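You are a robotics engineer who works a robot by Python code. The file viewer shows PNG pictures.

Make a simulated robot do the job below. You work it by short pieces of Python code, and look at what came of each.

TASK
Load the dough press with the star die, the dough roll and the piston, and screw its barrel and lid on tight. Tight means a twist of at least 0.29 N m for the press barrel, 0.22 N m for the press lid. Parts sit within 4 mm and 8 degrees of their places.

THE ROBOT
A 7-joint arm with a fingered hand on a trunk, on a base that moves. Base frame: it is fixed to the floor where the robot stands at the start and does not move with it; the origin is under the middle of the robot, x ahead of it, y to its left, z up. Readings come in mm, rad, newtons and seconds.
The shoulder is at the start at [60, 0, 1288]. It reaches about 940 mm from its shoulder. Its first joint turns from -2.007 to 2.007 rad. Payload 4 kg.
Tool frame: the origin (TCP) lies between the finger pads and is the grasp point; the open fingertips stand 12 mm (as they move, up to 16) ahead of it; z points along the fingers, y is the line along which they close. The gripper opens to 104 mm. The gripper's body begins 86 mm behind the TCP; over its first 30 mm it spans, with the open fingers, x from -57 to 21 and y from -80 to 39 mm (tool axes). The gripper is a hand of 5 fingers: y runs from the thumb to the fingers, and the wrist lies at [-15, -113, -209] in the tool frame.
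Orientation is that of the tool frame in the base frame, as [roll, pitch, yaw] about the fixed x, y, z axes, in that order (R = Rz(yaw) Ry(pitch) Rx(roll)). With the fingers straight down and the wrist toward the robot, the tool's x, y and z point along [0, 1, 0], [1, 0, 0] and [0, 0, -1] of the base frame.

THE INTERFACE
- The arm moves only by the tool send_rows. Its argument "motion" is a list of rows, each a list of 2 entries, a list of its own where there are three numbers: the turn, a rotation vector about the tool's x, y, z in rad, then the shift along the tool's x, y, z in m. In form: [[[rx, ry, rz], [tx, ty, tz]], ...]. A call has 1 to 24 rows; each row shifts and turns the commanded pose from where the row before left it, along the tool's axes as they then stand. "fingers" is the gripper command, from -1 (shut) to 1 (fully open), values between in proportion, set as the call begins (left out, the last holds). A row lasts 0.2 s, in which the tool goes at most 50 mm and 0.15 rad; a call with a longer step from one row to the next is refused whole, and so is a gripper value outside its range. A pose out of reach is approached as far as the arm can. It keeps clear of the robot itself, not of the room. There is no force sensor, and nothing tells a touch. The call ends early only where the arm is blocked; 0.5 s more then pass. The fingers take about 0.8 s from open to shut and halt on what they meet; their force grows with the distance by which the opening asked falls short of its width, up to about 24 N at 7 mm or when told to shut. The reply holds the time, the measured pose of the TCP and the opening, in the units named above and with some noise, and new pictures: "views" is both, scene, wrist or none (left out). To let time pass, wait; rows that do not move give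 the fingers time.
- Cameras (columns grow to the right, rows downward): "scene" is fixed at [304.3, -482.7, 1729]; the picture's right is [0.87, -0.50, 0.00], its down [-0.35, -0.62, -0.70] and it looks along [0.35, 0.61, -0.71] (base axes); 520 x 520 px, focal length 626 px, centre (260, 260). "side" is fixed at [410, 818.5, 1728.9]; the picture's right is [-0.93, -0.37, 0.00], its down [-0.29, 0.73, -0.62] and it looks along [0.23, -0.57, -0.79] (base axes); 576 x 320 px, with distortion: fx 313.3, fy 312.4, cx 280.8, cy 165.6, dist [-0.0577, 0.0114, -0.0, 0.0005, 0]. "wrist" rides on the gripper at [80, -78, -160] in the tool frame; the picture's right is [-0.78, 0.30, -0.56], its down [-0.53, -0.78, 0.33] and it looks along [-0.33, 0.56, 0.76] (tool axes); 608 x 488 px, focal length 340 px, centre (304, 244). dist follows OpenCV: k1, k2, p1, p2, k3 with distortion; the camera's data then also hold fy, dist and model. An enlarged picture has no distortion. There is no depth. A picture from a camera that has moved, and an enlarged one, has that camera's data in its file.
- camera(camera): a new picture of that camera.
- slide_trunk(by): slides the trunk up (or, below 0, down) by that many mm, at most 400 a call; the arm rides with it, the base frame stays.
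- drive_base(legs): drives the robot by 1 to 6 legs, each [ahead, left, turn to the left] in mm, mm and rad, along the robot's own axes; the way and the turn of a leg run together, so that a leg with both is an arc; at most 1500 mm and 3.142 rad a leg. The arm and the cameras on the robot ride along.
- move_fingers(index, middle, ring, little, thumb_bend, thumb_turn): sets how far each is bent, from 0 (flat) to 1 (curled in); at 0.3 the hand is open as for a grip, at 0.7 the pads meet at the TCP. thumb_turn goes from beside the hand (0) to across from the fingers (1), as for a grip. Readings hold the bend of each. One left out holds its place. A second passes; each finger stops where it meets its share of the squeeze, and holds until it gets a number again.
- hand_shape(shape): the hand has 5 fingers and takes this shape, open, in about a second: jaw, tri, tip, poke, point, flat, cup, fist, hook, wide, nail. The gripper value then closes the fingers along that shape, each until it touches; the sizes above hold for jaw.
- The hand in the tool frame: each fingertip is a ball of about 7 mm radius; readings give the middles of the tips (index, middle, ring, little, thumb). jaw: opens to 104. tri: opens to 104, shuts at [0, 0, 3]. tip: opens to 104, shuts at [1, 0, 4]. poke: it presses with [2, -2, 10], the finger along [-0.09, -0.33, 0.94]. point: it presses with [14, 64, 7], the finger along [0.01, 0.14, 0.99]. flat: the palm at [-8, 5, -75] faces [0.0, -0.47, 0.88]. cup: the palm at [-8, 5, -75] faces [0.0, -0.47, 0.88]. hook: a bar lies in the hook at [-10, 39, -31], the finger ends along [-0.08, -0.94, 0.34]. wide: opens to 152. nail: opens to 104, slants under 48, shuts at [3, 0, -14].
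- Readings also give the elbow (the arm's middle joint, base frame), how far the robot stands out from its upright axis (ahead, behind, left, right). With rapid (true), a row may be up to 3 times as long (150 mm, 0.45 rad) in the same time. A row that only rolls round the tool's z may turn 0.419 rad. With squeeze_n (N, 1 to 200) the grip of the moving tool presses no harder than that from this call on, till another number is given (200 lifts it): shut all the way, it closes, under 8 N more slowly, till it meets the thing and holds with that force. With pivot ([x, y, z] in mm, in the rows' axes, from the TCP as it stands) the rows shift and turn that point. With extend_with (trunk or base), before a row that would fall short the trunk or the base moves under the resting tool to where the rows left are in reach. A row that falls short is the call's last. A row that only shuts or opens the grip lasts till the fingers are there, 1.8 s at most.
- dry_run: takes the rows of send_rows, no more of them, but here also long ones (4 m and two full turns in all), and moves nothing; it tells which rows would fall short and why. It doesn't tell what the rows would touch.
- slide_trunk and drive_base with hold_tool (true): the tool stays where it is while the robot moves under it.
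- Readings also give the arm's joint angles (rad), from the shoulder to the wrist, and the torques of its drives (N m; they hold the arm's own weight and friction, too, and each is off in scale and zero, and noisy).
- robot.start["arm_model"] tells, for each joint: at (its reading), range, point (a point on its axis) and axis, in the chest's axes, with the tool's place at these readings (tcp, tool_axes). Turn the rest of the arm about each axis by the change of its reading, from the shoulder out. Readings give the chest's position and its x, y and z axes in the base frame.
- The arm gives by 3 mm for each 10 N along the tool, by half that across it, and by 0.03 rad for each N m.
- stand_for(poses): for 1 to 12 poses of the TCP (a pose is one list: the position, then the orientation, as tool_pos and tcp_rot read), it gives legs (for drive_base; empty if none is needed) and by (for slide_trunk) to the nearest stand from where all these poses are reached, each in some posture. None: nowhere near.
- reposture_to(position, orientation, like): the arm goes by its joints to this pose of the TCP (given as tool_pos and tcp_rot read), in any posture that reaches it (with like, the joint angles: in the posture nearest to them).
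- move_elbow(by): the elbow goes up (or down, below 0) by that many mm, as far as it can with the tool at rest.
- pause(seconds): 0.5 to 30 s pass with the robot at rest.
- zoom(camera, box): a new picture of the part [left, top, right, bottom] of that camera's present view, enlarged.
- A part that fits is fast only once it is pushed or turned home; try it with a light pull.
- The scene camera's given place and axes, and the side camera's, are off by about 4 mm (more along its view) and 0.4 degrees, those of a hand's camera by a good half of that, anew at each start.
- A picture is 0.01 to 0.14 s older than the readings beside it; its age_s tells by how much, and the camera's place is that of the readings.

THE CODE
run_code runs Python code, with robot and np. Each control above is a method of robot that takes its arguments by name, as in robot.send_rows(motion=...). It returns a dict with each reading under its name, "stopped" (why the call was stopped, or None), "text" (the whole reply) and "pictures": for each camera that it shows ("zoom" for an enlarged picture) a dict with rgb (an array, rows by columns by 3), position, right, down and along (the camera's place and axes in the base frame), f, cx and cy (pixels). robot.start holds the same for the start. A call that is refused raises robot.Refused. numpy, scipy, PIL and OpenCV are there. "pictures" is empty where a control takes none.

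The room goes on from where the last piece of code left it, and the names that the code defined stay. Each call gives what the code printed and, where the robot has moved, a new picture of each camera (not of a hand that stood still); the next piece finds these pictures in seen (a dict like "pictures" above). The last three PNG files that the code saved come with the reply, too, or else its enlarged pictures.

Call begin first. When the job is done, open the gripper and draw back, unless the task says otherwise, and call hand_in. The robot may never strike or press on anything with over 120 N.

Request:
begin()

```text
The code runs in /workdir/runs/start0.
time_s: 0.0
tool_pos: [414.0, -214.5, 1072.8]
tcp_rot: [-3.141, -0.001, 1.57]
finger_gap: 103.5
shape: jaw
bend: [0.3, 0.3, 0.3, 0.3, 0.3, 0.97]
fingertips: [[6.5, 57.9, 3.0], [-10.7, 58.9, 4.3], [-27.6, 58.6, -0.1], [-42.9, 57.4, -19.4], [0.4, -58.5, 2.6]]
joint angles: [0.906, 0.524, 0.168, 2.149, -1.546, -0.354, 0.853]
joint torques: [-0.25, -13.0, 0.84, -3.83, 0.2, -0.57, 0.05]
elbow: [167.8, -137.8, 1591.9]
trunk travel left (down, up): [-868.0, 122.0]
robot x, y, heading: [-0.5, 0.2, -0.0]
stands out: [492.0, 276.0, 276.0, 288.0]
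chest position: [0.8, 0.3, 1289.4]
chest axes: [[1.0, 0.0, -0.0005], [0.0, 1.0, 0.0001], [0.0005, -0.0001, 1.0]]
at 0 s; pictures: scene, wrist, side
```

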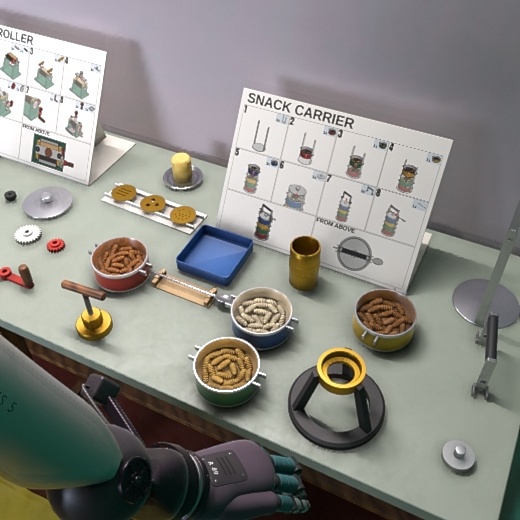

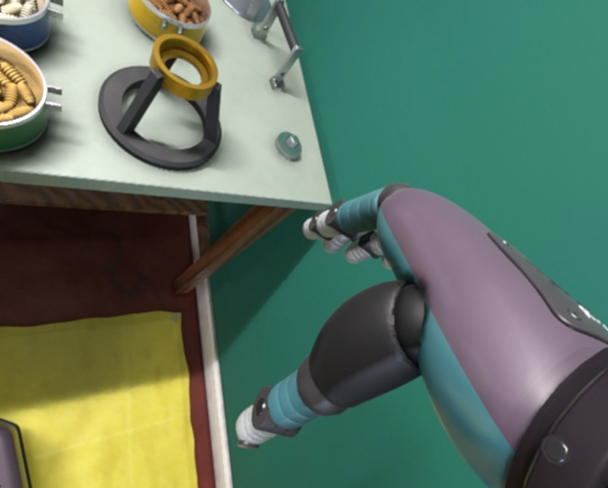

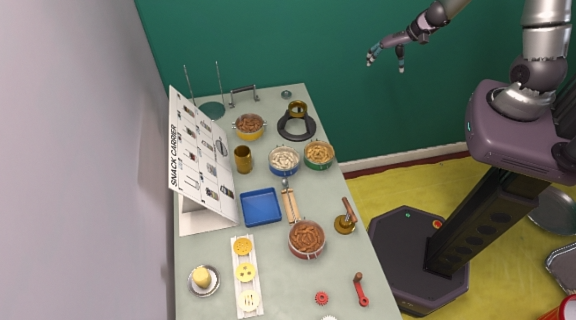

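```python
from PIL import Image
import cv2
print(robot.start.keys())
print(robot.start['arm_model'])
for k,v in robot.start['pictures'].items():
    print(k,{a:(b if a!='rgb' else b.shape) for a,b in v.items()})
def Z(cam,box,name=None):
    r=robot.zoom(camera=cam,box=box)
    p=r['pictures']['zoom']
    if name: Image.fromarray(p['rgb']).save(name)
    return p
z1=Z('scene',[270,325,400,455],'z1.png')
z2=Z('scene',[90,130,220,260],'z2.png')
z3=Z('scene',[40,250,150,360],'z3.png')
print({a:(b if a!='rgb' else b.shape) for a,b in z1.items()})
```

```text
dict_keys(['stopped', 'text', 'time_s', 'tool_pos', 'tcp_rot', 'finger_gap', 'shape', 'bend', 'fingertips', 'joint angles', 'joint torques', 'elbow', 'trunk travel left (down, up)', 'robot x, y, heading', 'stands out', 'chest position', 'chest axes', 'pictures', 'arm_model'])
{'at': [0.90565, 0.52412, 0.16755, 2.14885, -1.54706, -0.35395, 0.85329], 'range': [[-1.95477, 1.95477], [-0.31416, 2.70526], [-2.56563, 2.56563], [0.03491, 2.6529], [-2.86234, 2.86234], [-2.00713, 2.00713], [-3.00197, 3.00197]], 'point': [[59.5, 0.2, -102.0], [59.4, 0.2, -2.0], [91.8, -41.2, 88.9], [167.4, -137.6, 301.1], [210.3, -166.9, 201.8], [301.4, -229.1, -9.1], [343.5, -229.1, -65.0]], 'axis': [[0.0005, -0.0001, -1.0], [0.7868, 0.6172, 0.0003], [0.3085, -0.3937, 0.8659], [0.6866, 0.7222, 0.0837], [0.3828, -0.2612, -0.8861], [-0.6016, 0.6575, -0.4537], [0.6021, 0.0, -0.7984]], 'slides': [False, False, False, False, False, False, False], 'tcp': [414.9, -214.1, -218.3], 'tool_axes': [[0.0, 1.0, -0.0001], [1.0, 0.0, 0.0004], [0.0004, -0.0001, -1.0]]}
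scene {'position': array([ 304.3, -482.7, 1729. ]), 'right': array([ 0.8665, -0.4991,  0.    ]), 'down': array([-0.3548, -0.616 , -0.7033]), 'along': array([ 0.3511,  0.6094, -0.7109]), 'f': 625.8, 'cx': 260.0, 'cy': 260.0, 'age_s': 0.1, 'rgb': (520, 520, 3)}
wrist {'position': array([ 336.9, -134. , 1232.2]), 'right': array([ 0.2961, -0.7765,  0.5563]), 'down': array([-0.7765, -0.5348, -0.3331]), 'along': array([ 0.5562, -0.3332, -0.7613]), 'f': 340.2, 'cx': 304.0, 'cy': 244.0, 'age_s': 0.09, 'rgb': (488, 608, 3)}
side {'position': array([ 410. ,  818.5, 1728.9]), 'right': array([-0.9294, -0.369 ,  0.    ]), 'down': array([-0.2906,  0.732 , -0.6163]), 'along': array([ 0.2274, -0.5728, -0.7875]), 'f': 313.3, 'cx': 280.8, 'cy': 165.6, 'fy': 312.4, 'dist': array([-0.0577,  0.0114, -0.    ,  0.0005,  0.    ]), 'model': 'radial', 'age_s': 0.11, 'rgb': (320, 576, 3)}
{'position': array([ 304.3, -482.7, 1729. ]), 'right': array([ 0.8665, -0.4991,  0.    ]), 'down': array([-0.3548, -0.616 , -0.7033]), 'along': array([ 0.3511,  0.6094, -0.7109]), 'f': 2503.1, 'cx': -40.0, 'cy': -260.0, 'age_s': 0.1, 'rgb': (520, 520, 3)}
at 0 s; pictures: z1.png, z2.png, z3.png
```

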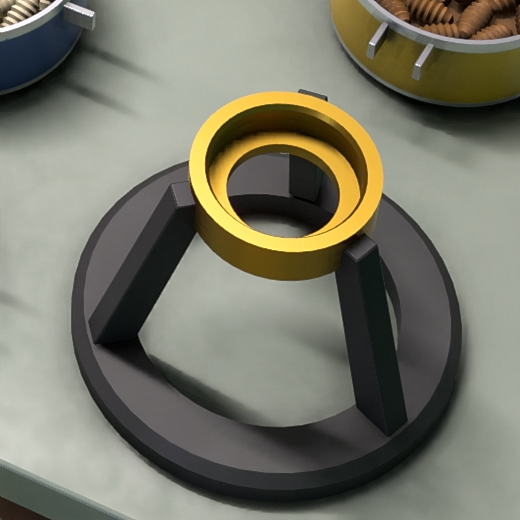

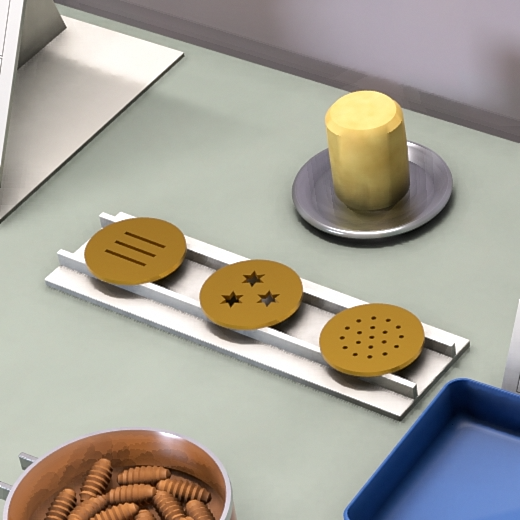

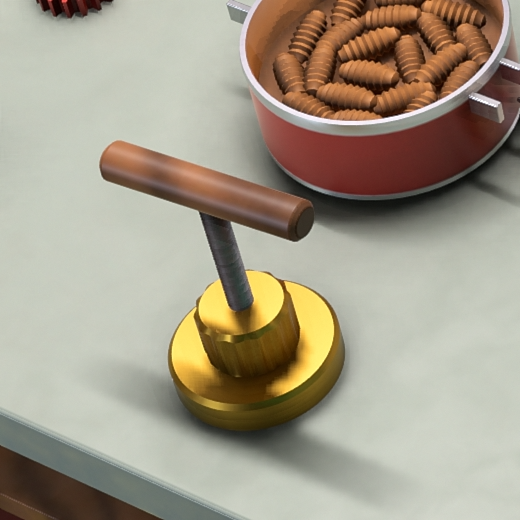

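```python
z4=Z('scene',[260,215,350,305],'z1.png')
z5=Z('scene',[420,415,500,495],'z2.png')
z6=Z('scene',[0,150,130,280],'z3.png')
```

```text
at 0 s; pictures: z1.png, z2.png, z3.png
```

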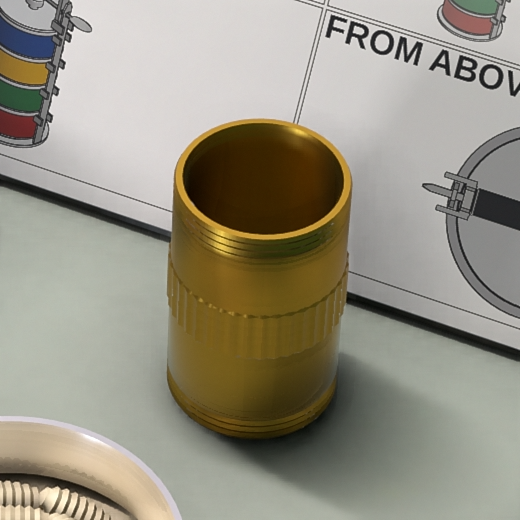

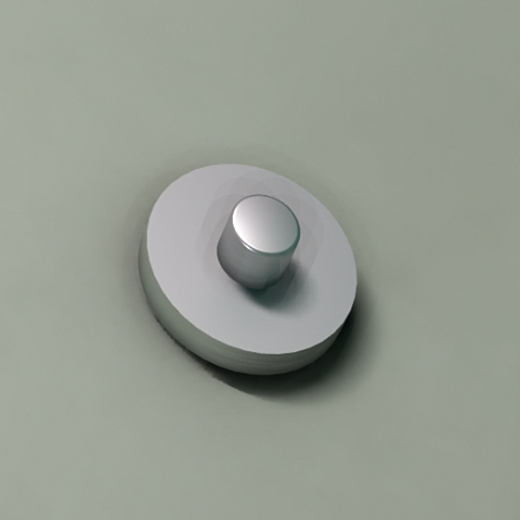

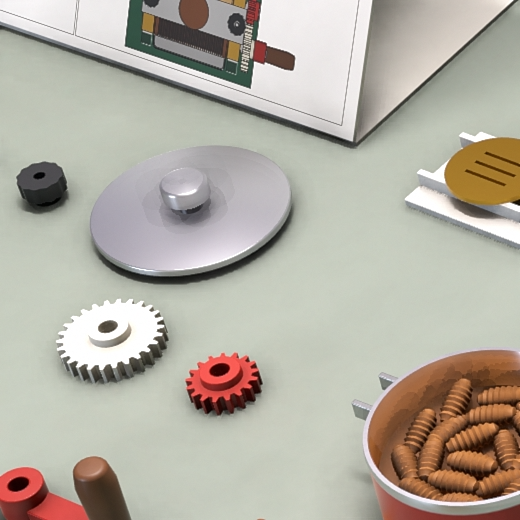

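```python
z7=Z('scene',[210,70,460,320],'z1.png')
z8=Z('side',[180,60,380,200],'z2.png')
z9=Z('side',[180,180,400,320],'z3.png')
```

```text
at 0 s; pictures: z1.png, z2.png, z3.png
```

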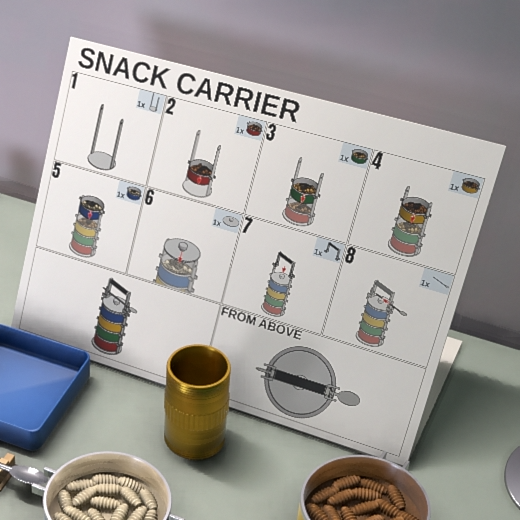

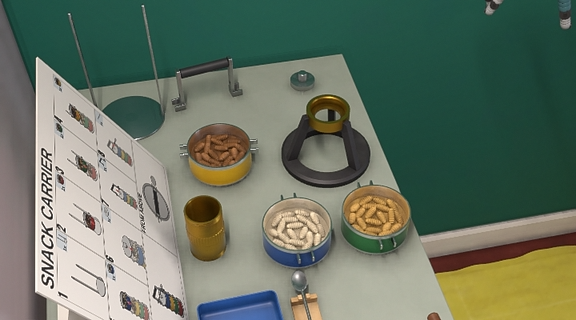

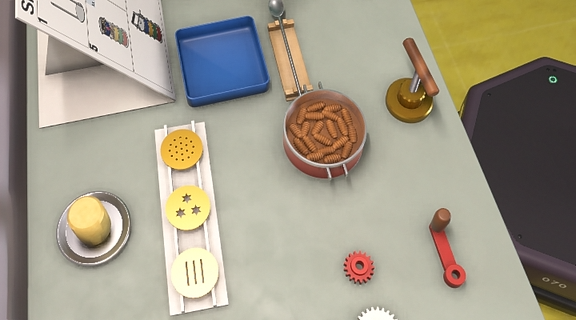

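```python
from scipy.spatial.transform import Rotation as Ro
from scipy.optimize import least_squares
np.set_printoptions(precision=3,suppress=True,linewidth=150)
def ray(p,u,v):
    x=(u-p['cx'])/p['f']; y=(v-p['cy'])/p.get('fy',p['f'])
    if 'dist' in p and p['dist'] is not None:
        K=np.eye(3); q=cv2.undistortPoints(np.array([[[x,y]]],float),K,np.array(p['dist'],float))[0,0]; x,y=q
    d=np.array(p['right'])*x+np.array(p['down'])*y+np.array(p['along'])
    return np.array(p['position'],float),d/np.linalg.norm(d)
def tri(*obs):
    A=np.zeros((3,3));b=np.zeros(3);rs=[]
    for p,u,v in obs:
        o,d=ray(p,u,v);M=np.eye(3)-np.outer(d,d);A+=M;b+=M@o;rs.append((o,M))
    X=np.linalg.solve(A,b)
    return X,[round(float(np.linalg.norm(M@(X-o))),1) for o,M in rs]
def onz(p,u,v,z):
    o,d=ray(p,u,v);return o+d*(z-o[2])/d[2]
def proj(p,X):
    X=np.atleast_2d(X)-np.array(p['position']);z=X@np.array(p['along'])
    x=X@np.array(p['right'])/z;y=X@np.array(p['down'])/z
    if 'dist' in p and p['dist'] is not None:
        k=p['dist'];r2=x*x+y*y;s=1+k[0]*r2+k[1]*r2*r2+k[4]*r2**3
        x,y=x*s+2*k[2]*x*y+k[3]*(r2+2*x*x),y*s+k[2]*(r2+2*y*y)+2*k[3]*x*y
    return np.stack([p['cx']+p['f']*x,p['cy']+p.get('fy',p['f'])*y],-1)
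print('ring',tri((z1,286,171),(z8,328,107)))
print('barrel top',tri((z4,263,179),(z8,203,211)))
print('piston knob',tri((z5,266,223),(z8,304,73)))
print('star die',tri((z2,251,293),(z9,188,207)))
print('dough top',tri((z2,364,111),(z9,86,213)))
print('lid handle',tri((z3,205,190),(z9,421,66)))
s1=Z('side',[265,85,330,150],'z1.png')
s2=Z('side',[170,250,270,305],'z2.png')
s3=Z('side',[315,190,380,245],'z3.png')
```

```text
ring (array([690.859, -59.973, 926.113]), [2.0, 2.0])
barrel top (array([798.894, 211.224, 905.305]), [4.8, 4.8])
piston knob (array([ 800.476, -230.508,  841.733]), [4.6, 4.6])
star die (array([626.31 , 564.396, 825.553]), [5.5, 5.5])
dough top (array([729.756, 629.512, 869.819]), [5.9, 5.9])
lid handle (array([397.289, 304.909, 915.138]), [4.7, 4.7])
at 0 s; pictures: z1.png, z2.png, z3.png
```

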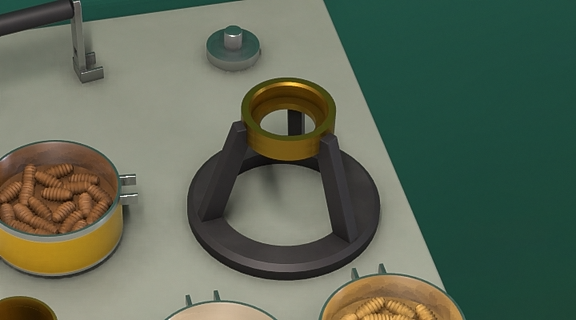

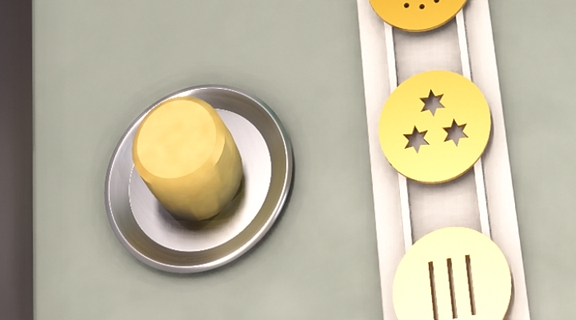

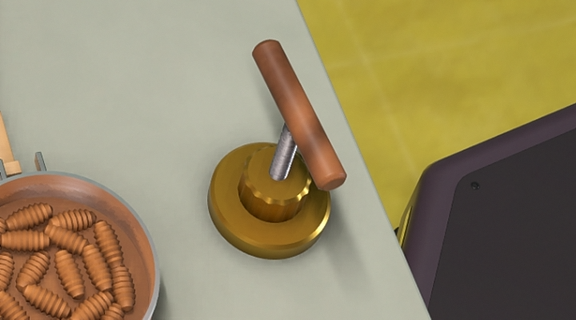

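```python
S=robot.start['pictures']['scene'];D=robot.start['pictures']['side'];W=robot.start['pictures']['wrist']
for n,uv in dict(edge1=(0,324),edge2=(440,516),back1=(140,145),back2=(500,255),posterL=(214,226),posterR=(413,294),standbase=(336,406),piston=(458,458),lid=(94,325),barrel=(304,282),saucer=(183,178),red=(121,272),green=(226,382),blue=(261,327),yellow=(383,330),carrier=(486,302),handle1=(481,392),handle2=(480,342),tray=(215,262)).items():
    print(n,onz(S,*uv,815))
for n,uv in dict(corner=(305,83),edge=(400,312),posterL=(238,227)).items():
    print(n,onz(D,*uv,815))
print('postertopL',tri((S,243,88),(D,169,190)),'topR',tri((S,453,140),(D,169,85)))
print('corner',tri((W,332,208),(D,305,83)))
print('ring',tri((W,186,61),(z1,286,171)),tri((W,186,61),(s1,289,106)))
print('piston',tri((W,292,141),(z5,266,223)),tri((W,292,141),(s1,233,31)))
def dia(p,a,b,z): return np.linalg.norm(onz(p,*a,z)-onz(p,*b,z))
print('ring out',dia(z1,(189,168),(384,176),926),'ring in',dia(z1,(207,168),(366,176),926),'hole',dia(z1,(227,191),(340,197),912))
print('barrel out',dia(z4,(173,178),(352,180),905),'in',dia(z4,(183,178),(343,180),905))
print('die',dia(z2,(200,295),(303,291),825),'dough',dia(z2,(326,120),(404,116),868))
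print('piston',dia(z5,(147,235),(357,282),825),'knob',dia(z5,(232,218),(300,230),841))
print('lid',dia(z3,(168,355),(345,340),830),'boss',dia(z3,(195,312),(291,300),855),'handle',dia(z3,(104,160),(304,219),915),dia(z3,(210,167),(197,208),915))
```

```text
edge1 [251.54  397.367 815.   ]
edge2 [ 720.928 -286.966  815.   ]
back1 [697.369 803.158 815.   ]
back2 [1193.631   65.368  815.   ]
posterL [720.999 440.628 815.   ]
posterR [967.641  71.12  815.   ]
standbase [694.515 -59.563 815.   ]
piston [ 806.626 -231.451  815.   ]
lid [402.701 307.552 815.   ]
barrel [800.734 203.961 815.   ]
saucer [734.122 627.443 815.   ]
red [495.877 411.187 815.   ]
green [557.43   73.915 815.   ]
blue [669.923 148.164 815.   ]
yellow [861.939  29.418 815.   ]
carrier [1076.17   -15.135  815.   ]
handle1 [ 923.668 -160.168  815.   ]
handle2 [997.695 -80.675 815.   ]
tray [672.974 341.807 815.   ]
corner [ 750.605 -347.276  815.   ]
edge [180.185 509.426 815.   ]
posterL [709.106 438.64  815.   ]
postertopL (array([ 837.329,  517.364, 1073.523]), [4.1, 4.1]) topR (array([1075.345,  162.965, 1079.142]), [2.1, 2.1])
corner (array([ 749.092, -346.191,  812.803]), [2.9, 2.9])
ring (array([708.489, -41.182, 898.571]), [3.7, 3.7]) (array([682.118, -47.817, 930.719]), [4.6, 4.6])
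piston (array([ 822.113, -222.463,  810.848]), [1.2, 1.2]) (array([ 793.591, -219.901,  841.335]), [5.7, 5.7])
ring out 74.9116247362199 ring in 61.056771937629726 hole 43.82218348728389
barrel out 58.641853244662364 in 52.413797421190786
die 57.17032039464809 dough 44.69378822424739
piston 49.007435527658366 knob 15.67865989706006
lid 67.78299968140742 boss 36.08629711463392 handle 84.92605902797025 20.38353860505028
at 0 s; pictures: none, as the robot has not moved
```

```python
rs=[robot.pause(seconds=0.5) for i in range(8)]
for k in ['tool_pos','tcp_rot','joint angles','joint torques','robot x, y, heading','finger_gap']:
    a=np.array([r[k] for r in rs]);print(k,a.mean(0),a.std(0))
print(rs[-1]['text'])
r=robot.dry_run(motion=[[[0,0,0],[0.1,0.2,0]]]);print(r)
c=robot.camera(camera='wrist');print(c['text'])
```

```text
tool_pos [ 415.    -213.4   1074.513] [0.    0.    0.033]
tcp_rot [-3.14  -0.001  1.57 ] [0. 0. 0.]
joint angles [ 0.906  0.52   0.168  2.15  -1.553 -0.354  0.86 ] [0. 0. 0. 0. 0. 0. 0.]
joint torques [ -0.421 -12.976   0.65   -3.706   0.209  -0.57    0.044] [0.095 0.145 0.05  0.088 0.014 0.017 0.01 ]
robot x, y, heading [-0.5  0.2  0. ] [0. 0. 0.]
finger_gap 103.5 0.0
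time_s: 4.1
tool_pos: [415.0, -213.4, 1074.5]
tcp_rot: [-3.14, -0.001, 1.57]
finger_gap: 103.5
shape: jaw
bend: [0.3, 0.3, 0.3, 0.3, 0.3, 0.97]
fingertips: [[6.5, 57.9, 3.0], [-10.7, 58.9, 4.3], [-27.6, 58.6, -0.1], [-42.9, 57.4, -19.4], [0.4, -58.5, 2.6]]
joint angles: [0.906, 0.52, 0.168, 2.15, -1.553, -0.354, 0.86]
joint torques: [-0.38, -12.85, 0.59, -3.74, 0.21, -0.6, 0.06]
elbow: [169.2, -135.5, 1591.2]
trunk travel left (down, up): [-868.0, 122.0]
robot x, y, heading: [-0.5, 0.2, -0.0]
stands out: [492.0, 276.0, 276.0, 287.0]
chest position: [0.8, 0.3, 1289.4]
chest axes: [[1.0, 0.0, -0.0004], [0.0, 1.0, 0.0001], [0.0004, -0.0001, 1.0]]
{'stopped': None, 'text': 'every row is in reach\nfingertips at the last pose, as now bent (base frame): [[673.0, -108.0, 1069.0], [674.0, -125.0, 1068.0], [674.0, -142.0, 1072.0], [672.0, -157.0, 1091.0], [556.0, -114.0, 1070.0]]', 'every row is in reach': '', 'fingertips at the last pose, as now bent (base frame)': [[673.0, -108.0, 1069.0], [674.0, -125.0, 1068.0], [674.0, -142.0, 1072.0], [672.0, -157.0, 1091.0], [556.0, -114.0, 1070.0]], 'pictures': {}}
taken
at 4 s; pictures: scene, wrist, side
```

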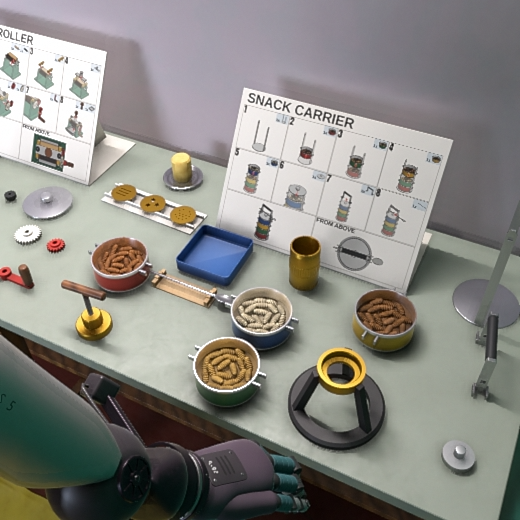

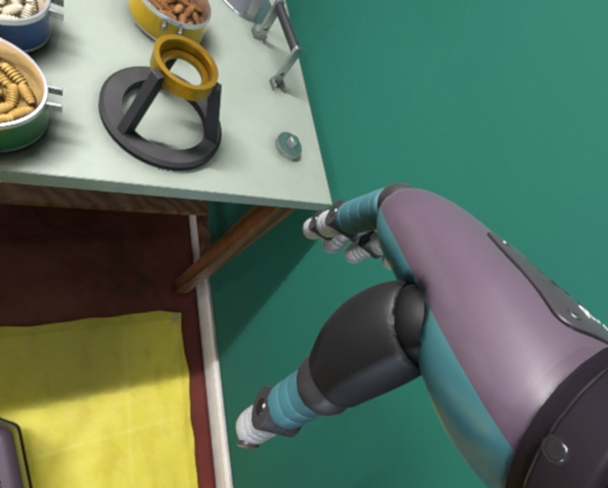

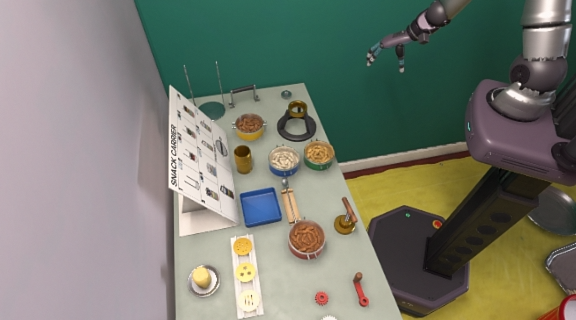

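```python
last=rs[-1]
def Rof(r): return Ro.from_euler('xyz',r['tcp_rot']).as_matrix()
def Pof(r): return np.array(r['tool_pos'],float)
def Rd(psi_deg):
    a=np.radians(psi_deg);return np.array([[-np.sin(a),np.cos(a),0],[np.cos(a),np.sin(a),0],[0,0,-1]]).T
def rot(ax,deg):
    ax=np.array(ax,float);return Ro.from_rotvec(ax/np.linalg.norm(ax)*np.radians(deg)).as_matrix()
def mkrows(P0,R0,P1,R1,step=30,astep=0.12,n=None):
    rv=Ro.from_matrix(R0.T@R1).as_rotvec();d=np.array(P1,float)-P0
    if n is None: n=max(1,int(np.ceil(max(np.linalg.norm(d)/step,np.linalg.norm(rv)/astep))))
    rows=[];R=R0.copy();dR=Ro.from_rotvec(rv/n).as_matrix()
    for i in range(n):
        rows.append([list(map(float,rv/n)),list(map(float,R.T@d/n/1000))]);R=R@dR
    return rows
def show(r=None):
    r=r or last;R=Rof(r)
    print('t',r['time_s'],'pos',r['tool_pos'],'psi %.1f'%np.degrees(np.arctan2(R[1,1],R[0,1])),'z',R[:,2],'gap',r['finger_gap'],'stop',r['stopped'],'\n   q',r['joint angles'],'tau',r['joint torques'])
def send(rows,**kw):
    global last
    for i in range(0,len(rows),24):
        last=robot.send_rows(motion=rows[i:i+24],**kw)
        if last['stopped']: print('STOPPED',last['stopped']);break
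    return last
def goto(P,R=None,step=30,astep=0.12,check=True,**kw):
    R0=Rof(last);R=R0 if R is None else R
    rows=mkrows(Pof(last),R0,P,R,step,astep)
    if check:
        t=robot.dry_run(motion=rows if len(rows)<=24 else mkrows(Pof(last),R0,P,R,n=24))['text']
        if not t.startswith('every row is in reach'): raise Exception(t)
    return send(rows,**kw)
def cam(n='wrist',name=None):
    p=robot.camera(camera=n)['pictures'][n]
    if name: Image.fromarray(p['rgb']).save(name)
    return p
def zoomat(n,X,half=50,name=None,p=None):
    p=p or {'scene':S,'side':D}.get(n) or cam(n)
    u,v=proj(p,X)[0];h,w=p['rgb'].shape[:2];hw=half*w/h
    l=int(round(min(max(u-hw,0),w-2*hw)));t=int(round(min(max(v-half,0),h-2*half)))
    return Z(n,[l,t,l+int(round(2*hw)),t+2*half],name)
goto([640,-40,1060],Rd(15));show()
w1=cam()
print(proj(w1,[690,-55,926]))
```

```text
t 6.8 pos [640.4, -39.0, 1059.5] psi 15.0 z [ 0.001 -0.003 -1.   ] gap 103.5 stop None 
   q [0.162, 0.803, -0.016, 1.625, -1.963, -0.286, 1.627] tau [0.13, -18.93, 0.28, -5.12, 0.31, 0.15, -0.02]
[[259.456 307.536]]
at 7 s; pictures: scene, wrist, side
```

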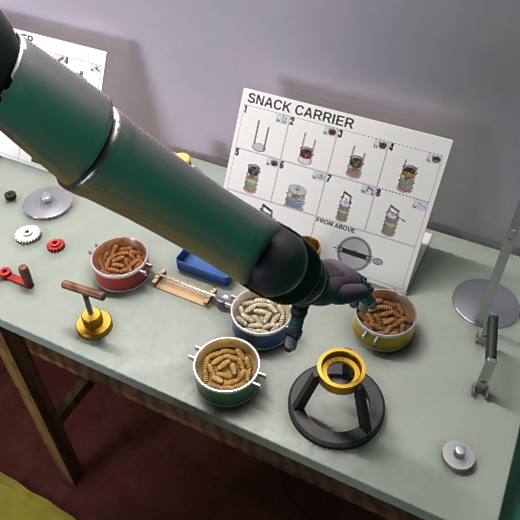

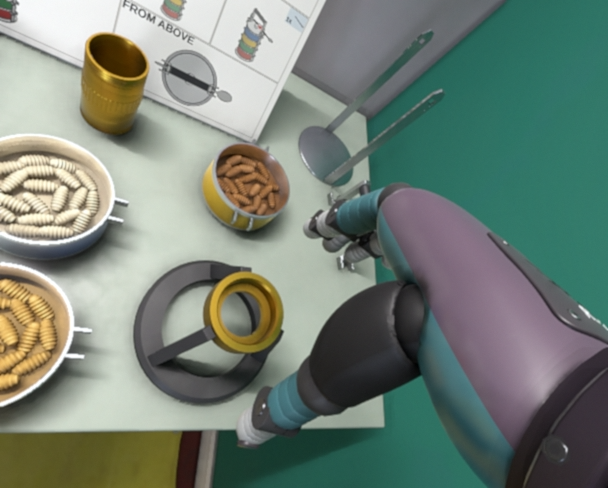

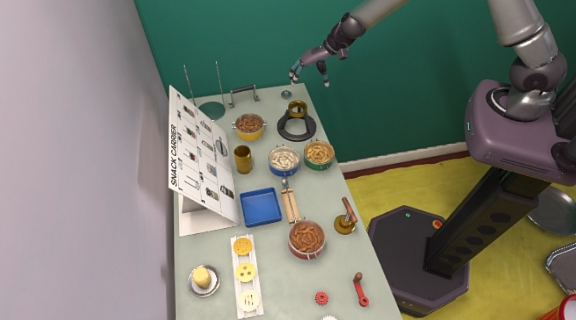

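```python
views=[]
def snap(X,half=60,name=None,tag=None):
    p=cam();z=zoomat('wrist',X,half,name,p)
    for q in (p,z): q['P']=Pof(last);q['R']=Rof(last)
    views.append(dict(full=p,zoom=z,tag=tag,state=last));return z
ring0=np.array([690,-48,915.])
snap(ring0,60,'z1.png','ring')
goto([690,-60,990],Rd(15));show();snap(ring0,75,'z2.png','ring')
goto([700,-30,1000],Rd(-30));show();snap(ring0,75,'z3.png','ring')
```

```text
t 8.1 pos [690.4, -61.4, 987.7] psi 15.0 z [ 0.001 -0.001 -1.   ] gap 103.5 stop None 
   q [0.19, 1.052, -0.012, 1.372, -1.967, -0.3, 1.613] tau [0.03, -20.96, 0.53, -5.52, 0.33, 0.15, 0.02]
t 10.1 pos [700.5, -29.4, 1002.9] psi -30.2 z [ 0.005  0.004 -1.   ] gap 103.5 stop None 
   q [-0.553, 1.262, -0.899, 1.384, -1.977, -0.372, 3.018] tau [-0.89, -19.78, -6.77, -3.42, -0.06, 0.85, 0.06]
at 10 s; pictures: scene, wrist, side, z1.png, z2.png, z3.png
```

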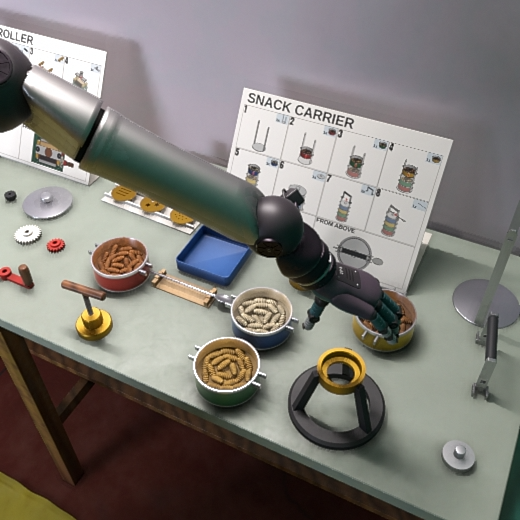

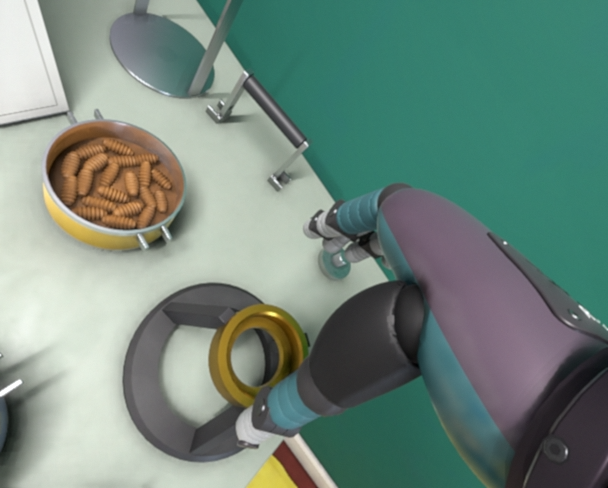

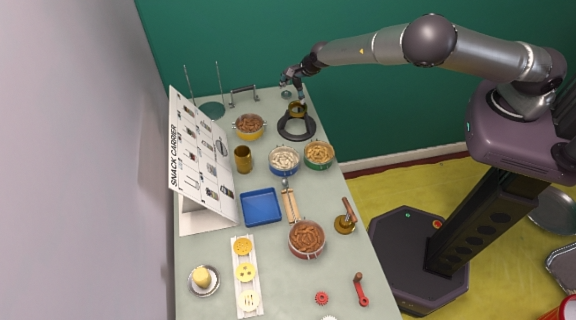

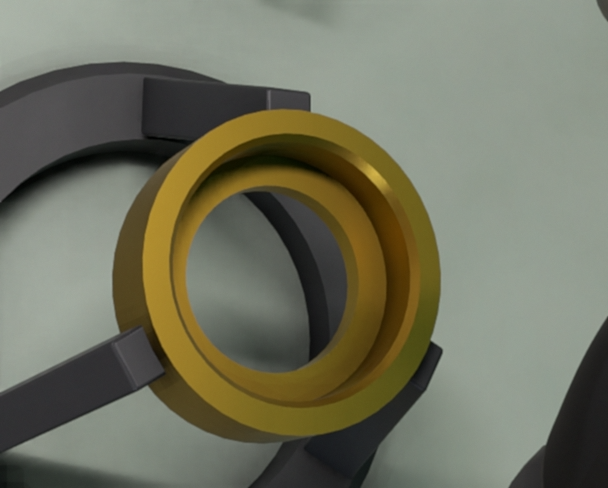

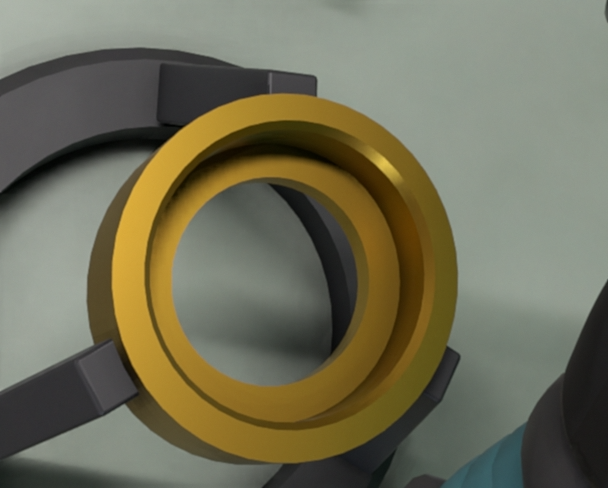

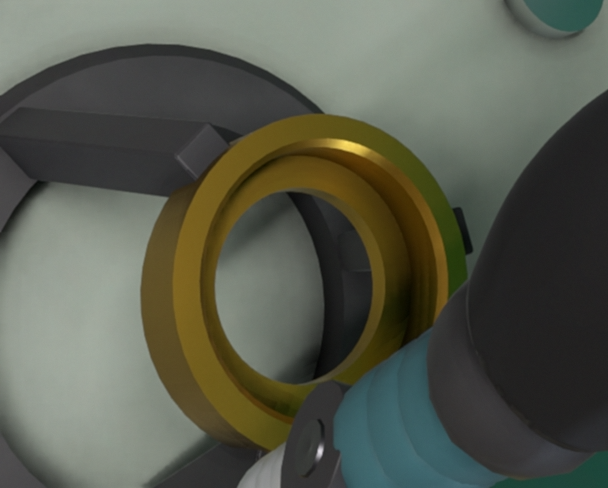

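```python
nT=np.array([0.825,0.566,0]);nT/=np.linalg.norm(nT);lT=np.array([-nT[1],nT[0],0])
def NL(X): return np.array([X@nT,X@lT,X[2]])
for uv in [(190,220),(200,340),(222,480)]: print('skirt',NL(onz(W,*uv,0)))
for uv in [(350,180),(460,158)]: print('skirt',NL(onz(D,*uv,0)))
goto([690,-60,1005],Rd(55));show();print(NL(np.array(last['elbow'])));snap(ring0,75,'z1.png','ring')
goto([680,-70,1005],Rd(95));show();print(NL(np.array(last['elbow'])));snap(ring0,75,'z2.png','ring')
```

```text
skirt [ 738.016 -725.851    0.   ]
skirt [ 278.587 -713.212    0.   ]
skirt [-166.513 -734.135    0.   ]
skirt [  71.4  -651.21    0.  ]
skirt [-785.035 -656.397    0.   ]
t 13.2 pos [689.5, -61.3, 1004.7] psi 55.1 z [-0.012 -0.003 -1.   ] gap 104.1 stop None 
   q [0.152, 1.18, -0.241, 1.054, -2.075, -0.97, 1.297] tau [-0.09, -22.4, -0.69, -5.94, 0.56, -0.29, 0.09]
[ 286.14  -254.277 1421.4  ]
t 15.0 pos [680.6, -68.6, 1004.4] psi 95.0 z [ 0.004  0.002 -1.   ] gap 104.1 stop None 
   q [0.204, 1.41, -0.255, 0.564, -2.286, -1.504, 0.998] tau [-0.11, -23.95, -0.63, -6.25, 0.61, -0.55, 0.05]
[ 286.673 -283.02  1340.8  ]
at 15 s; pictures: scene, wrist, side, z1.png, z2.png
```

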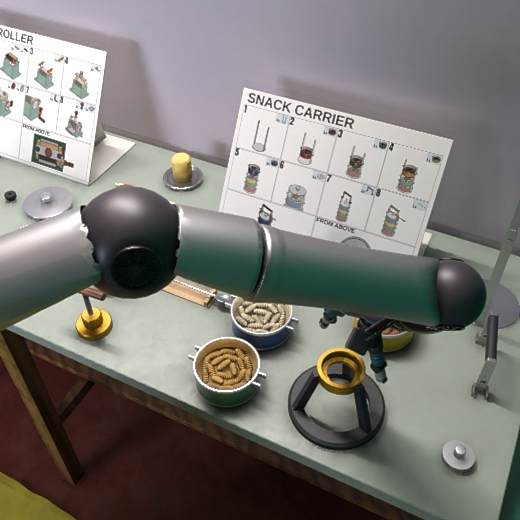

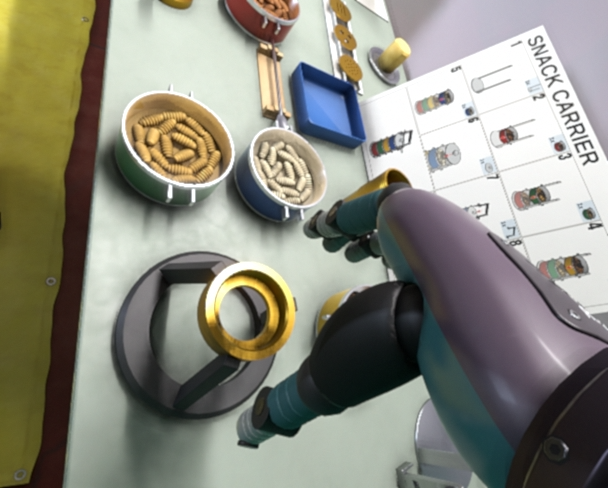

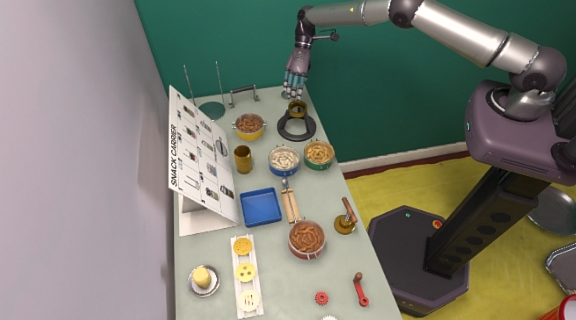

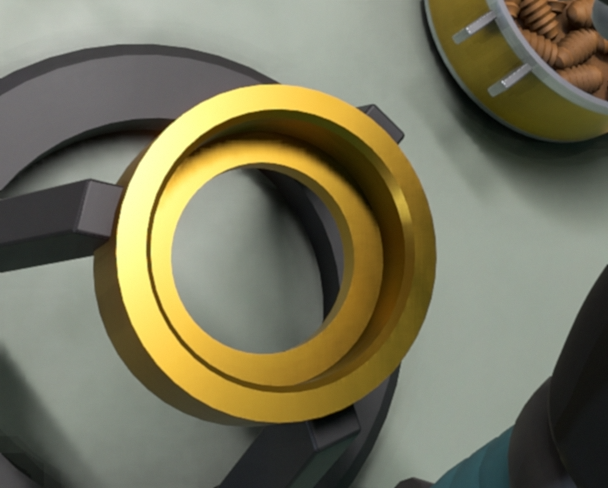

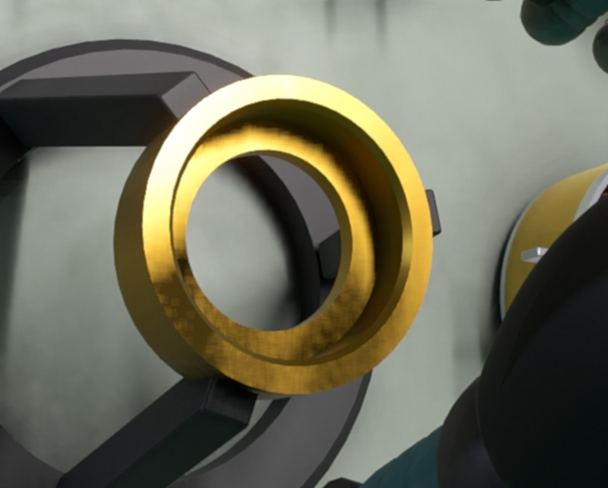

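```python
from scipy.ndimage import map_coordinates,gaussian_filter
def circ(C,r,n=120,N=None):
    t=np.linspace(0,2*np.pi,n,endpoint=False)
    if N is None: a,b=np.array([1.,0,0]),np.array([0,1.,0])
    else:
        N=np.array(N,float)/np.linalg.norm(N);a=np.cross([0,1,0.01],N);a/=np.linalg.norm(a);b=np.cross(N,a)
    return np.array(C)+r*(np.outer(np.cos(t),a)+np.outer(np.sin(t),b))
def back(p,uv,z):
    uv=np.atleast_2d(uv);d=np.outer((uv[:,0]-p['cx'])/p['f'],p['right'])+np.outer((uv[:,1]-p['cy'])/p.get('fy',p['f']),p['down'])+np.array(p['along'])
    return np.array(p['position'])+d*((z-p['position'][2])/d[:,2])[:,None]
def fitc(p,uv,z,r=None,loss='linear'):
    X=back(p,uv,z)[:,:2];c=X.mean(0)
    if r is None:
        s=least_squares(lambda a:np.linalg.norm(X-a[:2],axis=1)-a[2],[*c,np.linalg.norm(X-c,axis=1).mean()],loss=loss,f_scale=0.15);return np.array([*s.x[:2],z]),s.x[2],s.fun
    s=least_squares(lambda a:np.linalg.norm(X-a[:2],axis=1)-r,c,loss=loss,f_scale=0.15);return np.array([*s.x[:2],z]),r,s.fun
def edges(p,uv0,z,w=(5,3),thr=0.35,n=120):
    im=gaussian_filter(np.sqrt(p['rgb'].astype(float))*16,(1,1,0));H,Wd=im.shape[:2]
    C,r,_=fitc(p,uv0,z)
    for ww in w:
        q=proj(p,circ(C,r,n));t=np.roll(q,-1,0)-np.roll(q,1,0);nn=np.stack([t[:,1],-t[:,0]],1);nn/=np.linalg.norm(nn,axis=1)[:,None]
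        s=np.arange(-ww,ww+.01,0.25);pts=[]
        for a,b in zip(q,nn):
            xy=a+np.outer(s,b)-0.5
            if xy.min()<1 or xy[:,0].max()>Wd-2 or xy[:,1].max()>H-2: continue
            v=np.stack([map_coordinates(im[...,c],[xy[:,1],xy[:,0]],order=1) for c in range(3)],1)
            g=np.linalg.norm(np.gradient(v,axis=0),axis=1)*4;g=gaussian_filter(g,2);i=g.argmax()
            if 0<i<len(s)-1 and g[i]>3: pts.append(a+s[i]*b)
        pts=np.array(pts);C,r,f=fitc(p,pts,z,loss='cauchy')
    return pts[np.abs(f)<thr],C,r
def draw(p,curves=(),pts=None,name=None):
    im=p['rgb'].copy()
    for c in curves:
        cv2.polylines(im,[np.round((proj(p,c)-0.5)*16).astype(np.int32)],True,(255,0,0),1,cv2.LINE_AA,4)
    if pts is not None:
        for a in pts: cv2.circle(im,tuple(np.round((np.array(a)-0.5)*16).astype(int).tolist()),20,(0,0,255),-1,cv2.LINE_AA,4)
    if name: Image.fromarray(im).save(name)
    return im
init=[[(287,109),(440,280),(297,436),(143,265)],[(280,94),(458,275),(290,463),(112,278)],[(322,114),(173,285),(467,270),(240,138)],[(275,84),(436,255),(280,422),(116,250)],[(280,75),(432,235),(290,394),(142,230)]]
ringobs=[];ims=[]
for v,i in zip(views,init):
    pts,C,r=edges(v['zoom'],i,922);print(len(pts),C,r);ringobs.append((v['zoom'],pts));ims.append(draw(v['zoom'],[circ(C,r)],pts))
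Image.fromarray(np.vstack([np.hstack(ims[:3]),np.hstack(ims[2:])])).save('a.png')
for v in views:
    p=v['zoom'];print(p['R'].T@(p['position']-p['P']),p['R'].T@p['along'],p['R'].T@p['right'])
```

```text
117 [682.308 -49.916 922.   ] 38.09241498138734
119 [682.59  -49.431 922.   ] 38.46491240106277
77 [681.089 -50.864 922.   ] 38.46987485941395
119 [682.913 -48.878 922.   ] 38.49290183226508
119 [684.235 -47.873 922.   ] 38.4306626272146
[  80.566  -77.345 -159.088] [-0.334  0.555  0.762] [-0.776  0.297 -0.556]
[  80.883  -77.344 -160.627] [-0.334  0.555  0.762] [-0.775  0.298 -0.557]
[  81.044  -76.253 -159.615] [-0.335  0.555  0.761] [-0.775  0.297 -0.558]
[  81.521  -77.203 -160.12 ] [-0.334  0.557  0.761] [-0.776  0.296 -0.557]
[  80.798  -77.593 -160.248] [-0.334  0.556  0.761] [-0.776  0.296 -0.557]
at 15 s; pictures: a.png
```

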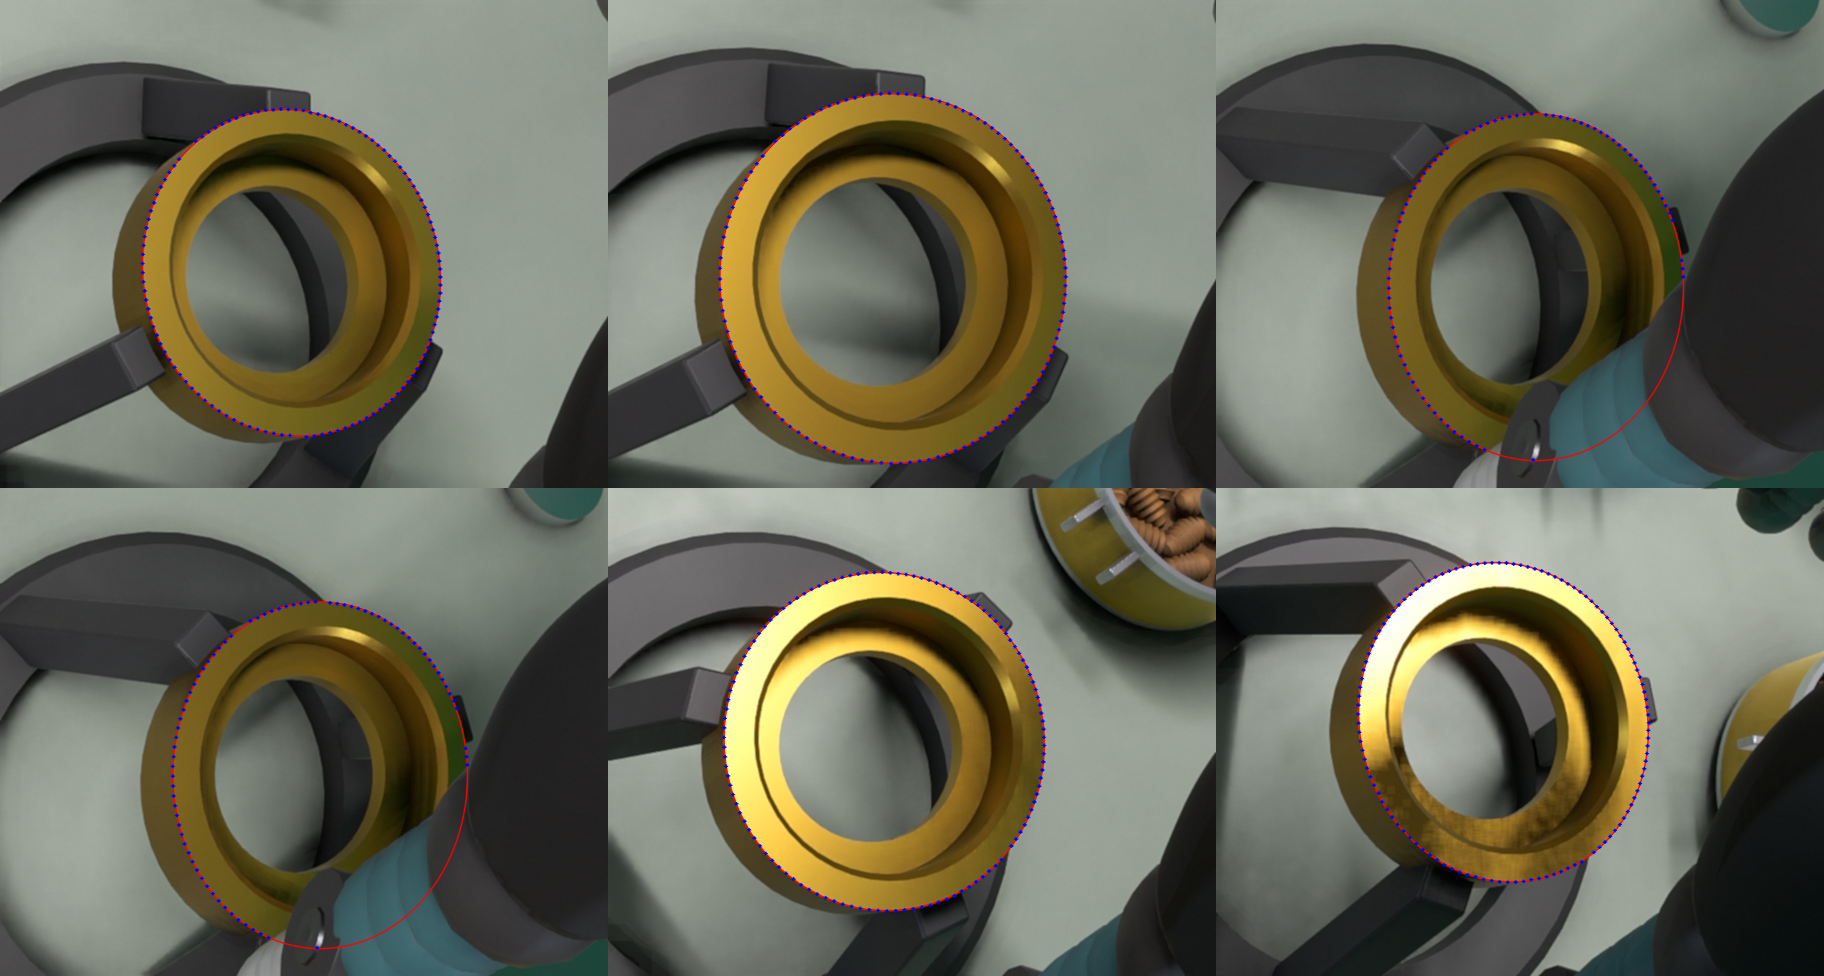

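```python
camT=np.array([80.9,-77.2,-159.9])
p=views[0]['full'];Rc=p['R'].T@np.stack([p['right'],p['down'],p['along']],1)
Rc=Ro.from_matrix([v['full']['R'].T@np.stack([v['full']['right'],v['full']['down'],v['full']['along']],1) for v in views]).mean().as_matrix()
def viewpose(X,R,uv,d):
    x=np.array([(uv[0]-304)/340.2,(uv[1]-244)/340.2,1]);x=x/np.linalg.norm(x)*d
    return np.array(X)-R@(camT+Rc@x)
ring0=np.array([684,-50,928.])
plans=[(Rd(50)@rot([1,0,0],25),(200,200),300),(Rd(35)@rot([1,0,0],-25),(250,150),420),(Rd(35)@rot([0,1,0],25),(200,250),300),(Rd(35)@rot([0,1,0],-22),(150,300),380),(Rd(25),(90,380),280),(Rd(25),(300,100),420),(Rd(25),(90,120),380)]
for R,uv,d in plans:
    P=viewpose(ring0,R,uv,d);print(P,NL(P),'wrist',NL(P+R@[-15,-113,-209]),'cam',NL(P+R@camT))
```

```text
[ 716.392 -124.913 1047.809] [ 520.068 -508.282 1047.809] wrist [ 510.518 -526.509 1284.984] cam [ 496.081 -430.983 1225.354]
[ 508.722 -240.634  968.342] [ 283.358 -486.221  968.342] wrist [  92.77  -503.043 1110.004] cam [ 145.047 -406.639 1080.634]
[ 693.804 -155.066 1005.525] [ 484.384 -520.368 1005.525] wrist [ 372.363 -623.365 1188.604] cam [ 407.132 -515.362 1184.634]
[ 650.781  -43.12  1139.951] [ 512.237 -403.719 1139.951] wrist [ 398.627 -340.416 1339.352] cam [ 433.752 -269.554 1257.902]
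[ 770.531  -83.961 1047.464] [ 587.878 -505.141 1047.464] wrist [ 473.949 -501.379 1256.464] cam [ 525.012 -412.66  1207.364]
[ 463.293 -200.16  1010.754] [ 268.795 -427.146 1010.754] wrist [ 154.866 -423.385 1219.754] cam [ 205.929 -334.666 1170.654]
[ 651.83  -272.567 1072.628] [ 383.299 -593.513 1072.628] wrist [ 269.37  -589.751 1281.628] cam [ 320.433 -501.033 1232.528]
at 15 s; pictures: none, as the robot has not moved
```

```python
goto([660,-80,1050],Rd(60))
order=[0,3,4,2,6,5,1]
ims=[]
for i in order:
    R,uv,d=plans[i];P=viewpose(ring0,R,uv,d)
    try: goto(P,R)
    except Exception as e: print(i,e);continue
    last=robot.pause(seconds=0.5);show()
    z=snap(ring0,int(60*340/d),None,'ring');ims.append(z['rgb'][:488,:608])
ims+=[ims[0]*0]*(8-len(ims))
ims=[cv2.resize(a,(608,488)) for a in ims]
Image.fromarray(np.vstack([np.hstack(ims[:4]),np.hstack(ims[4:])])).resize((1824,732)).save('a.png')
```

```text
t 19.2 pos [717.0, -123.5, 1050.0] psi 49.9 z [-0.271 -0.325 -0.906] gap 104.1 stop None 
   q [0.068, 1.34, -0.569, 0.553, -2.367, -1.265, 1.85] tau [-0.56, -25.17, -1.93, -5.72, 0.32, 0.19, 0.0]
t 21.9 pos [649.0, -43.9, 1138.1] psi 35.0 z [ 0.214 -0.306 -0.928] gap 104.1 stop None 
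   q [-0.054, 0.63, -0.236, 1.693, -1.862, -0.309, 1.162] tau [-0.52, -17.04, -1.35, -6.0, 0.3, 0.14, 0.08]
t 24.3 pos [774.1, -82.0, 1048.3] psi 25.1 z [ 0.001  0.004 -1.   ] gap 104.1 stop None 
   q [0.063, 1.208, -0.401, 0.89, -2.014, -0.778, 1.861] tau [-0.66, -24.08, -1.94, -6.2, 0.6, 0.35, -0.02]
t 26.3 pos [690.8, -155.7, 1004.3] psi 34.8 z [-0.238  0.345 -0.908] gap 104.1 stop None 
   q [0.387, 1.468, -0.328, 0.532, -2.009, -1.356, 1.868] tau [-0.48, -25.12, -0.49, -5.95, 0.88, -0.25, 0.0]
t 29.0 pos [653.9, -274.2, 1072.1] psi 25.4 z [ 0.    -0.004 -1.   ] gap 104.1 stop None 
   q [0.396, 1.077, -0.387, 1.086, -1.983, -0.96, 1.478] tau [-0.45, -23.75, -2.38, -6.15, 0.63, -0.16, 0.1]
t 31.9 pos [461.1, -200.4, 1014.0] psi 25.2 z [-0.003 -0.    -1.   ] gap 104.1 stop None 
   q [0.51, 0.796, -0.243, 1.901, -1.684, -0.738, 0.766] tau [-0.39, -16.28, -0.99, -3.37, 0.37, -0.65, 0.06]
t 33.9 pos [507.8, -240.3, 966.8] psi 34.5 z [ 0.346  0.239 -0.907] gap 104.1 stop None 
   q [0.794, 1.168, -0.113, 1.545, -1.63, -1.173, 0.482] tau [-0.56, -20.04, 0.04, -2.69, 0.48, -1.07, 0.05]
at 34 s; pictures: scene, wrist, side, a.png
```

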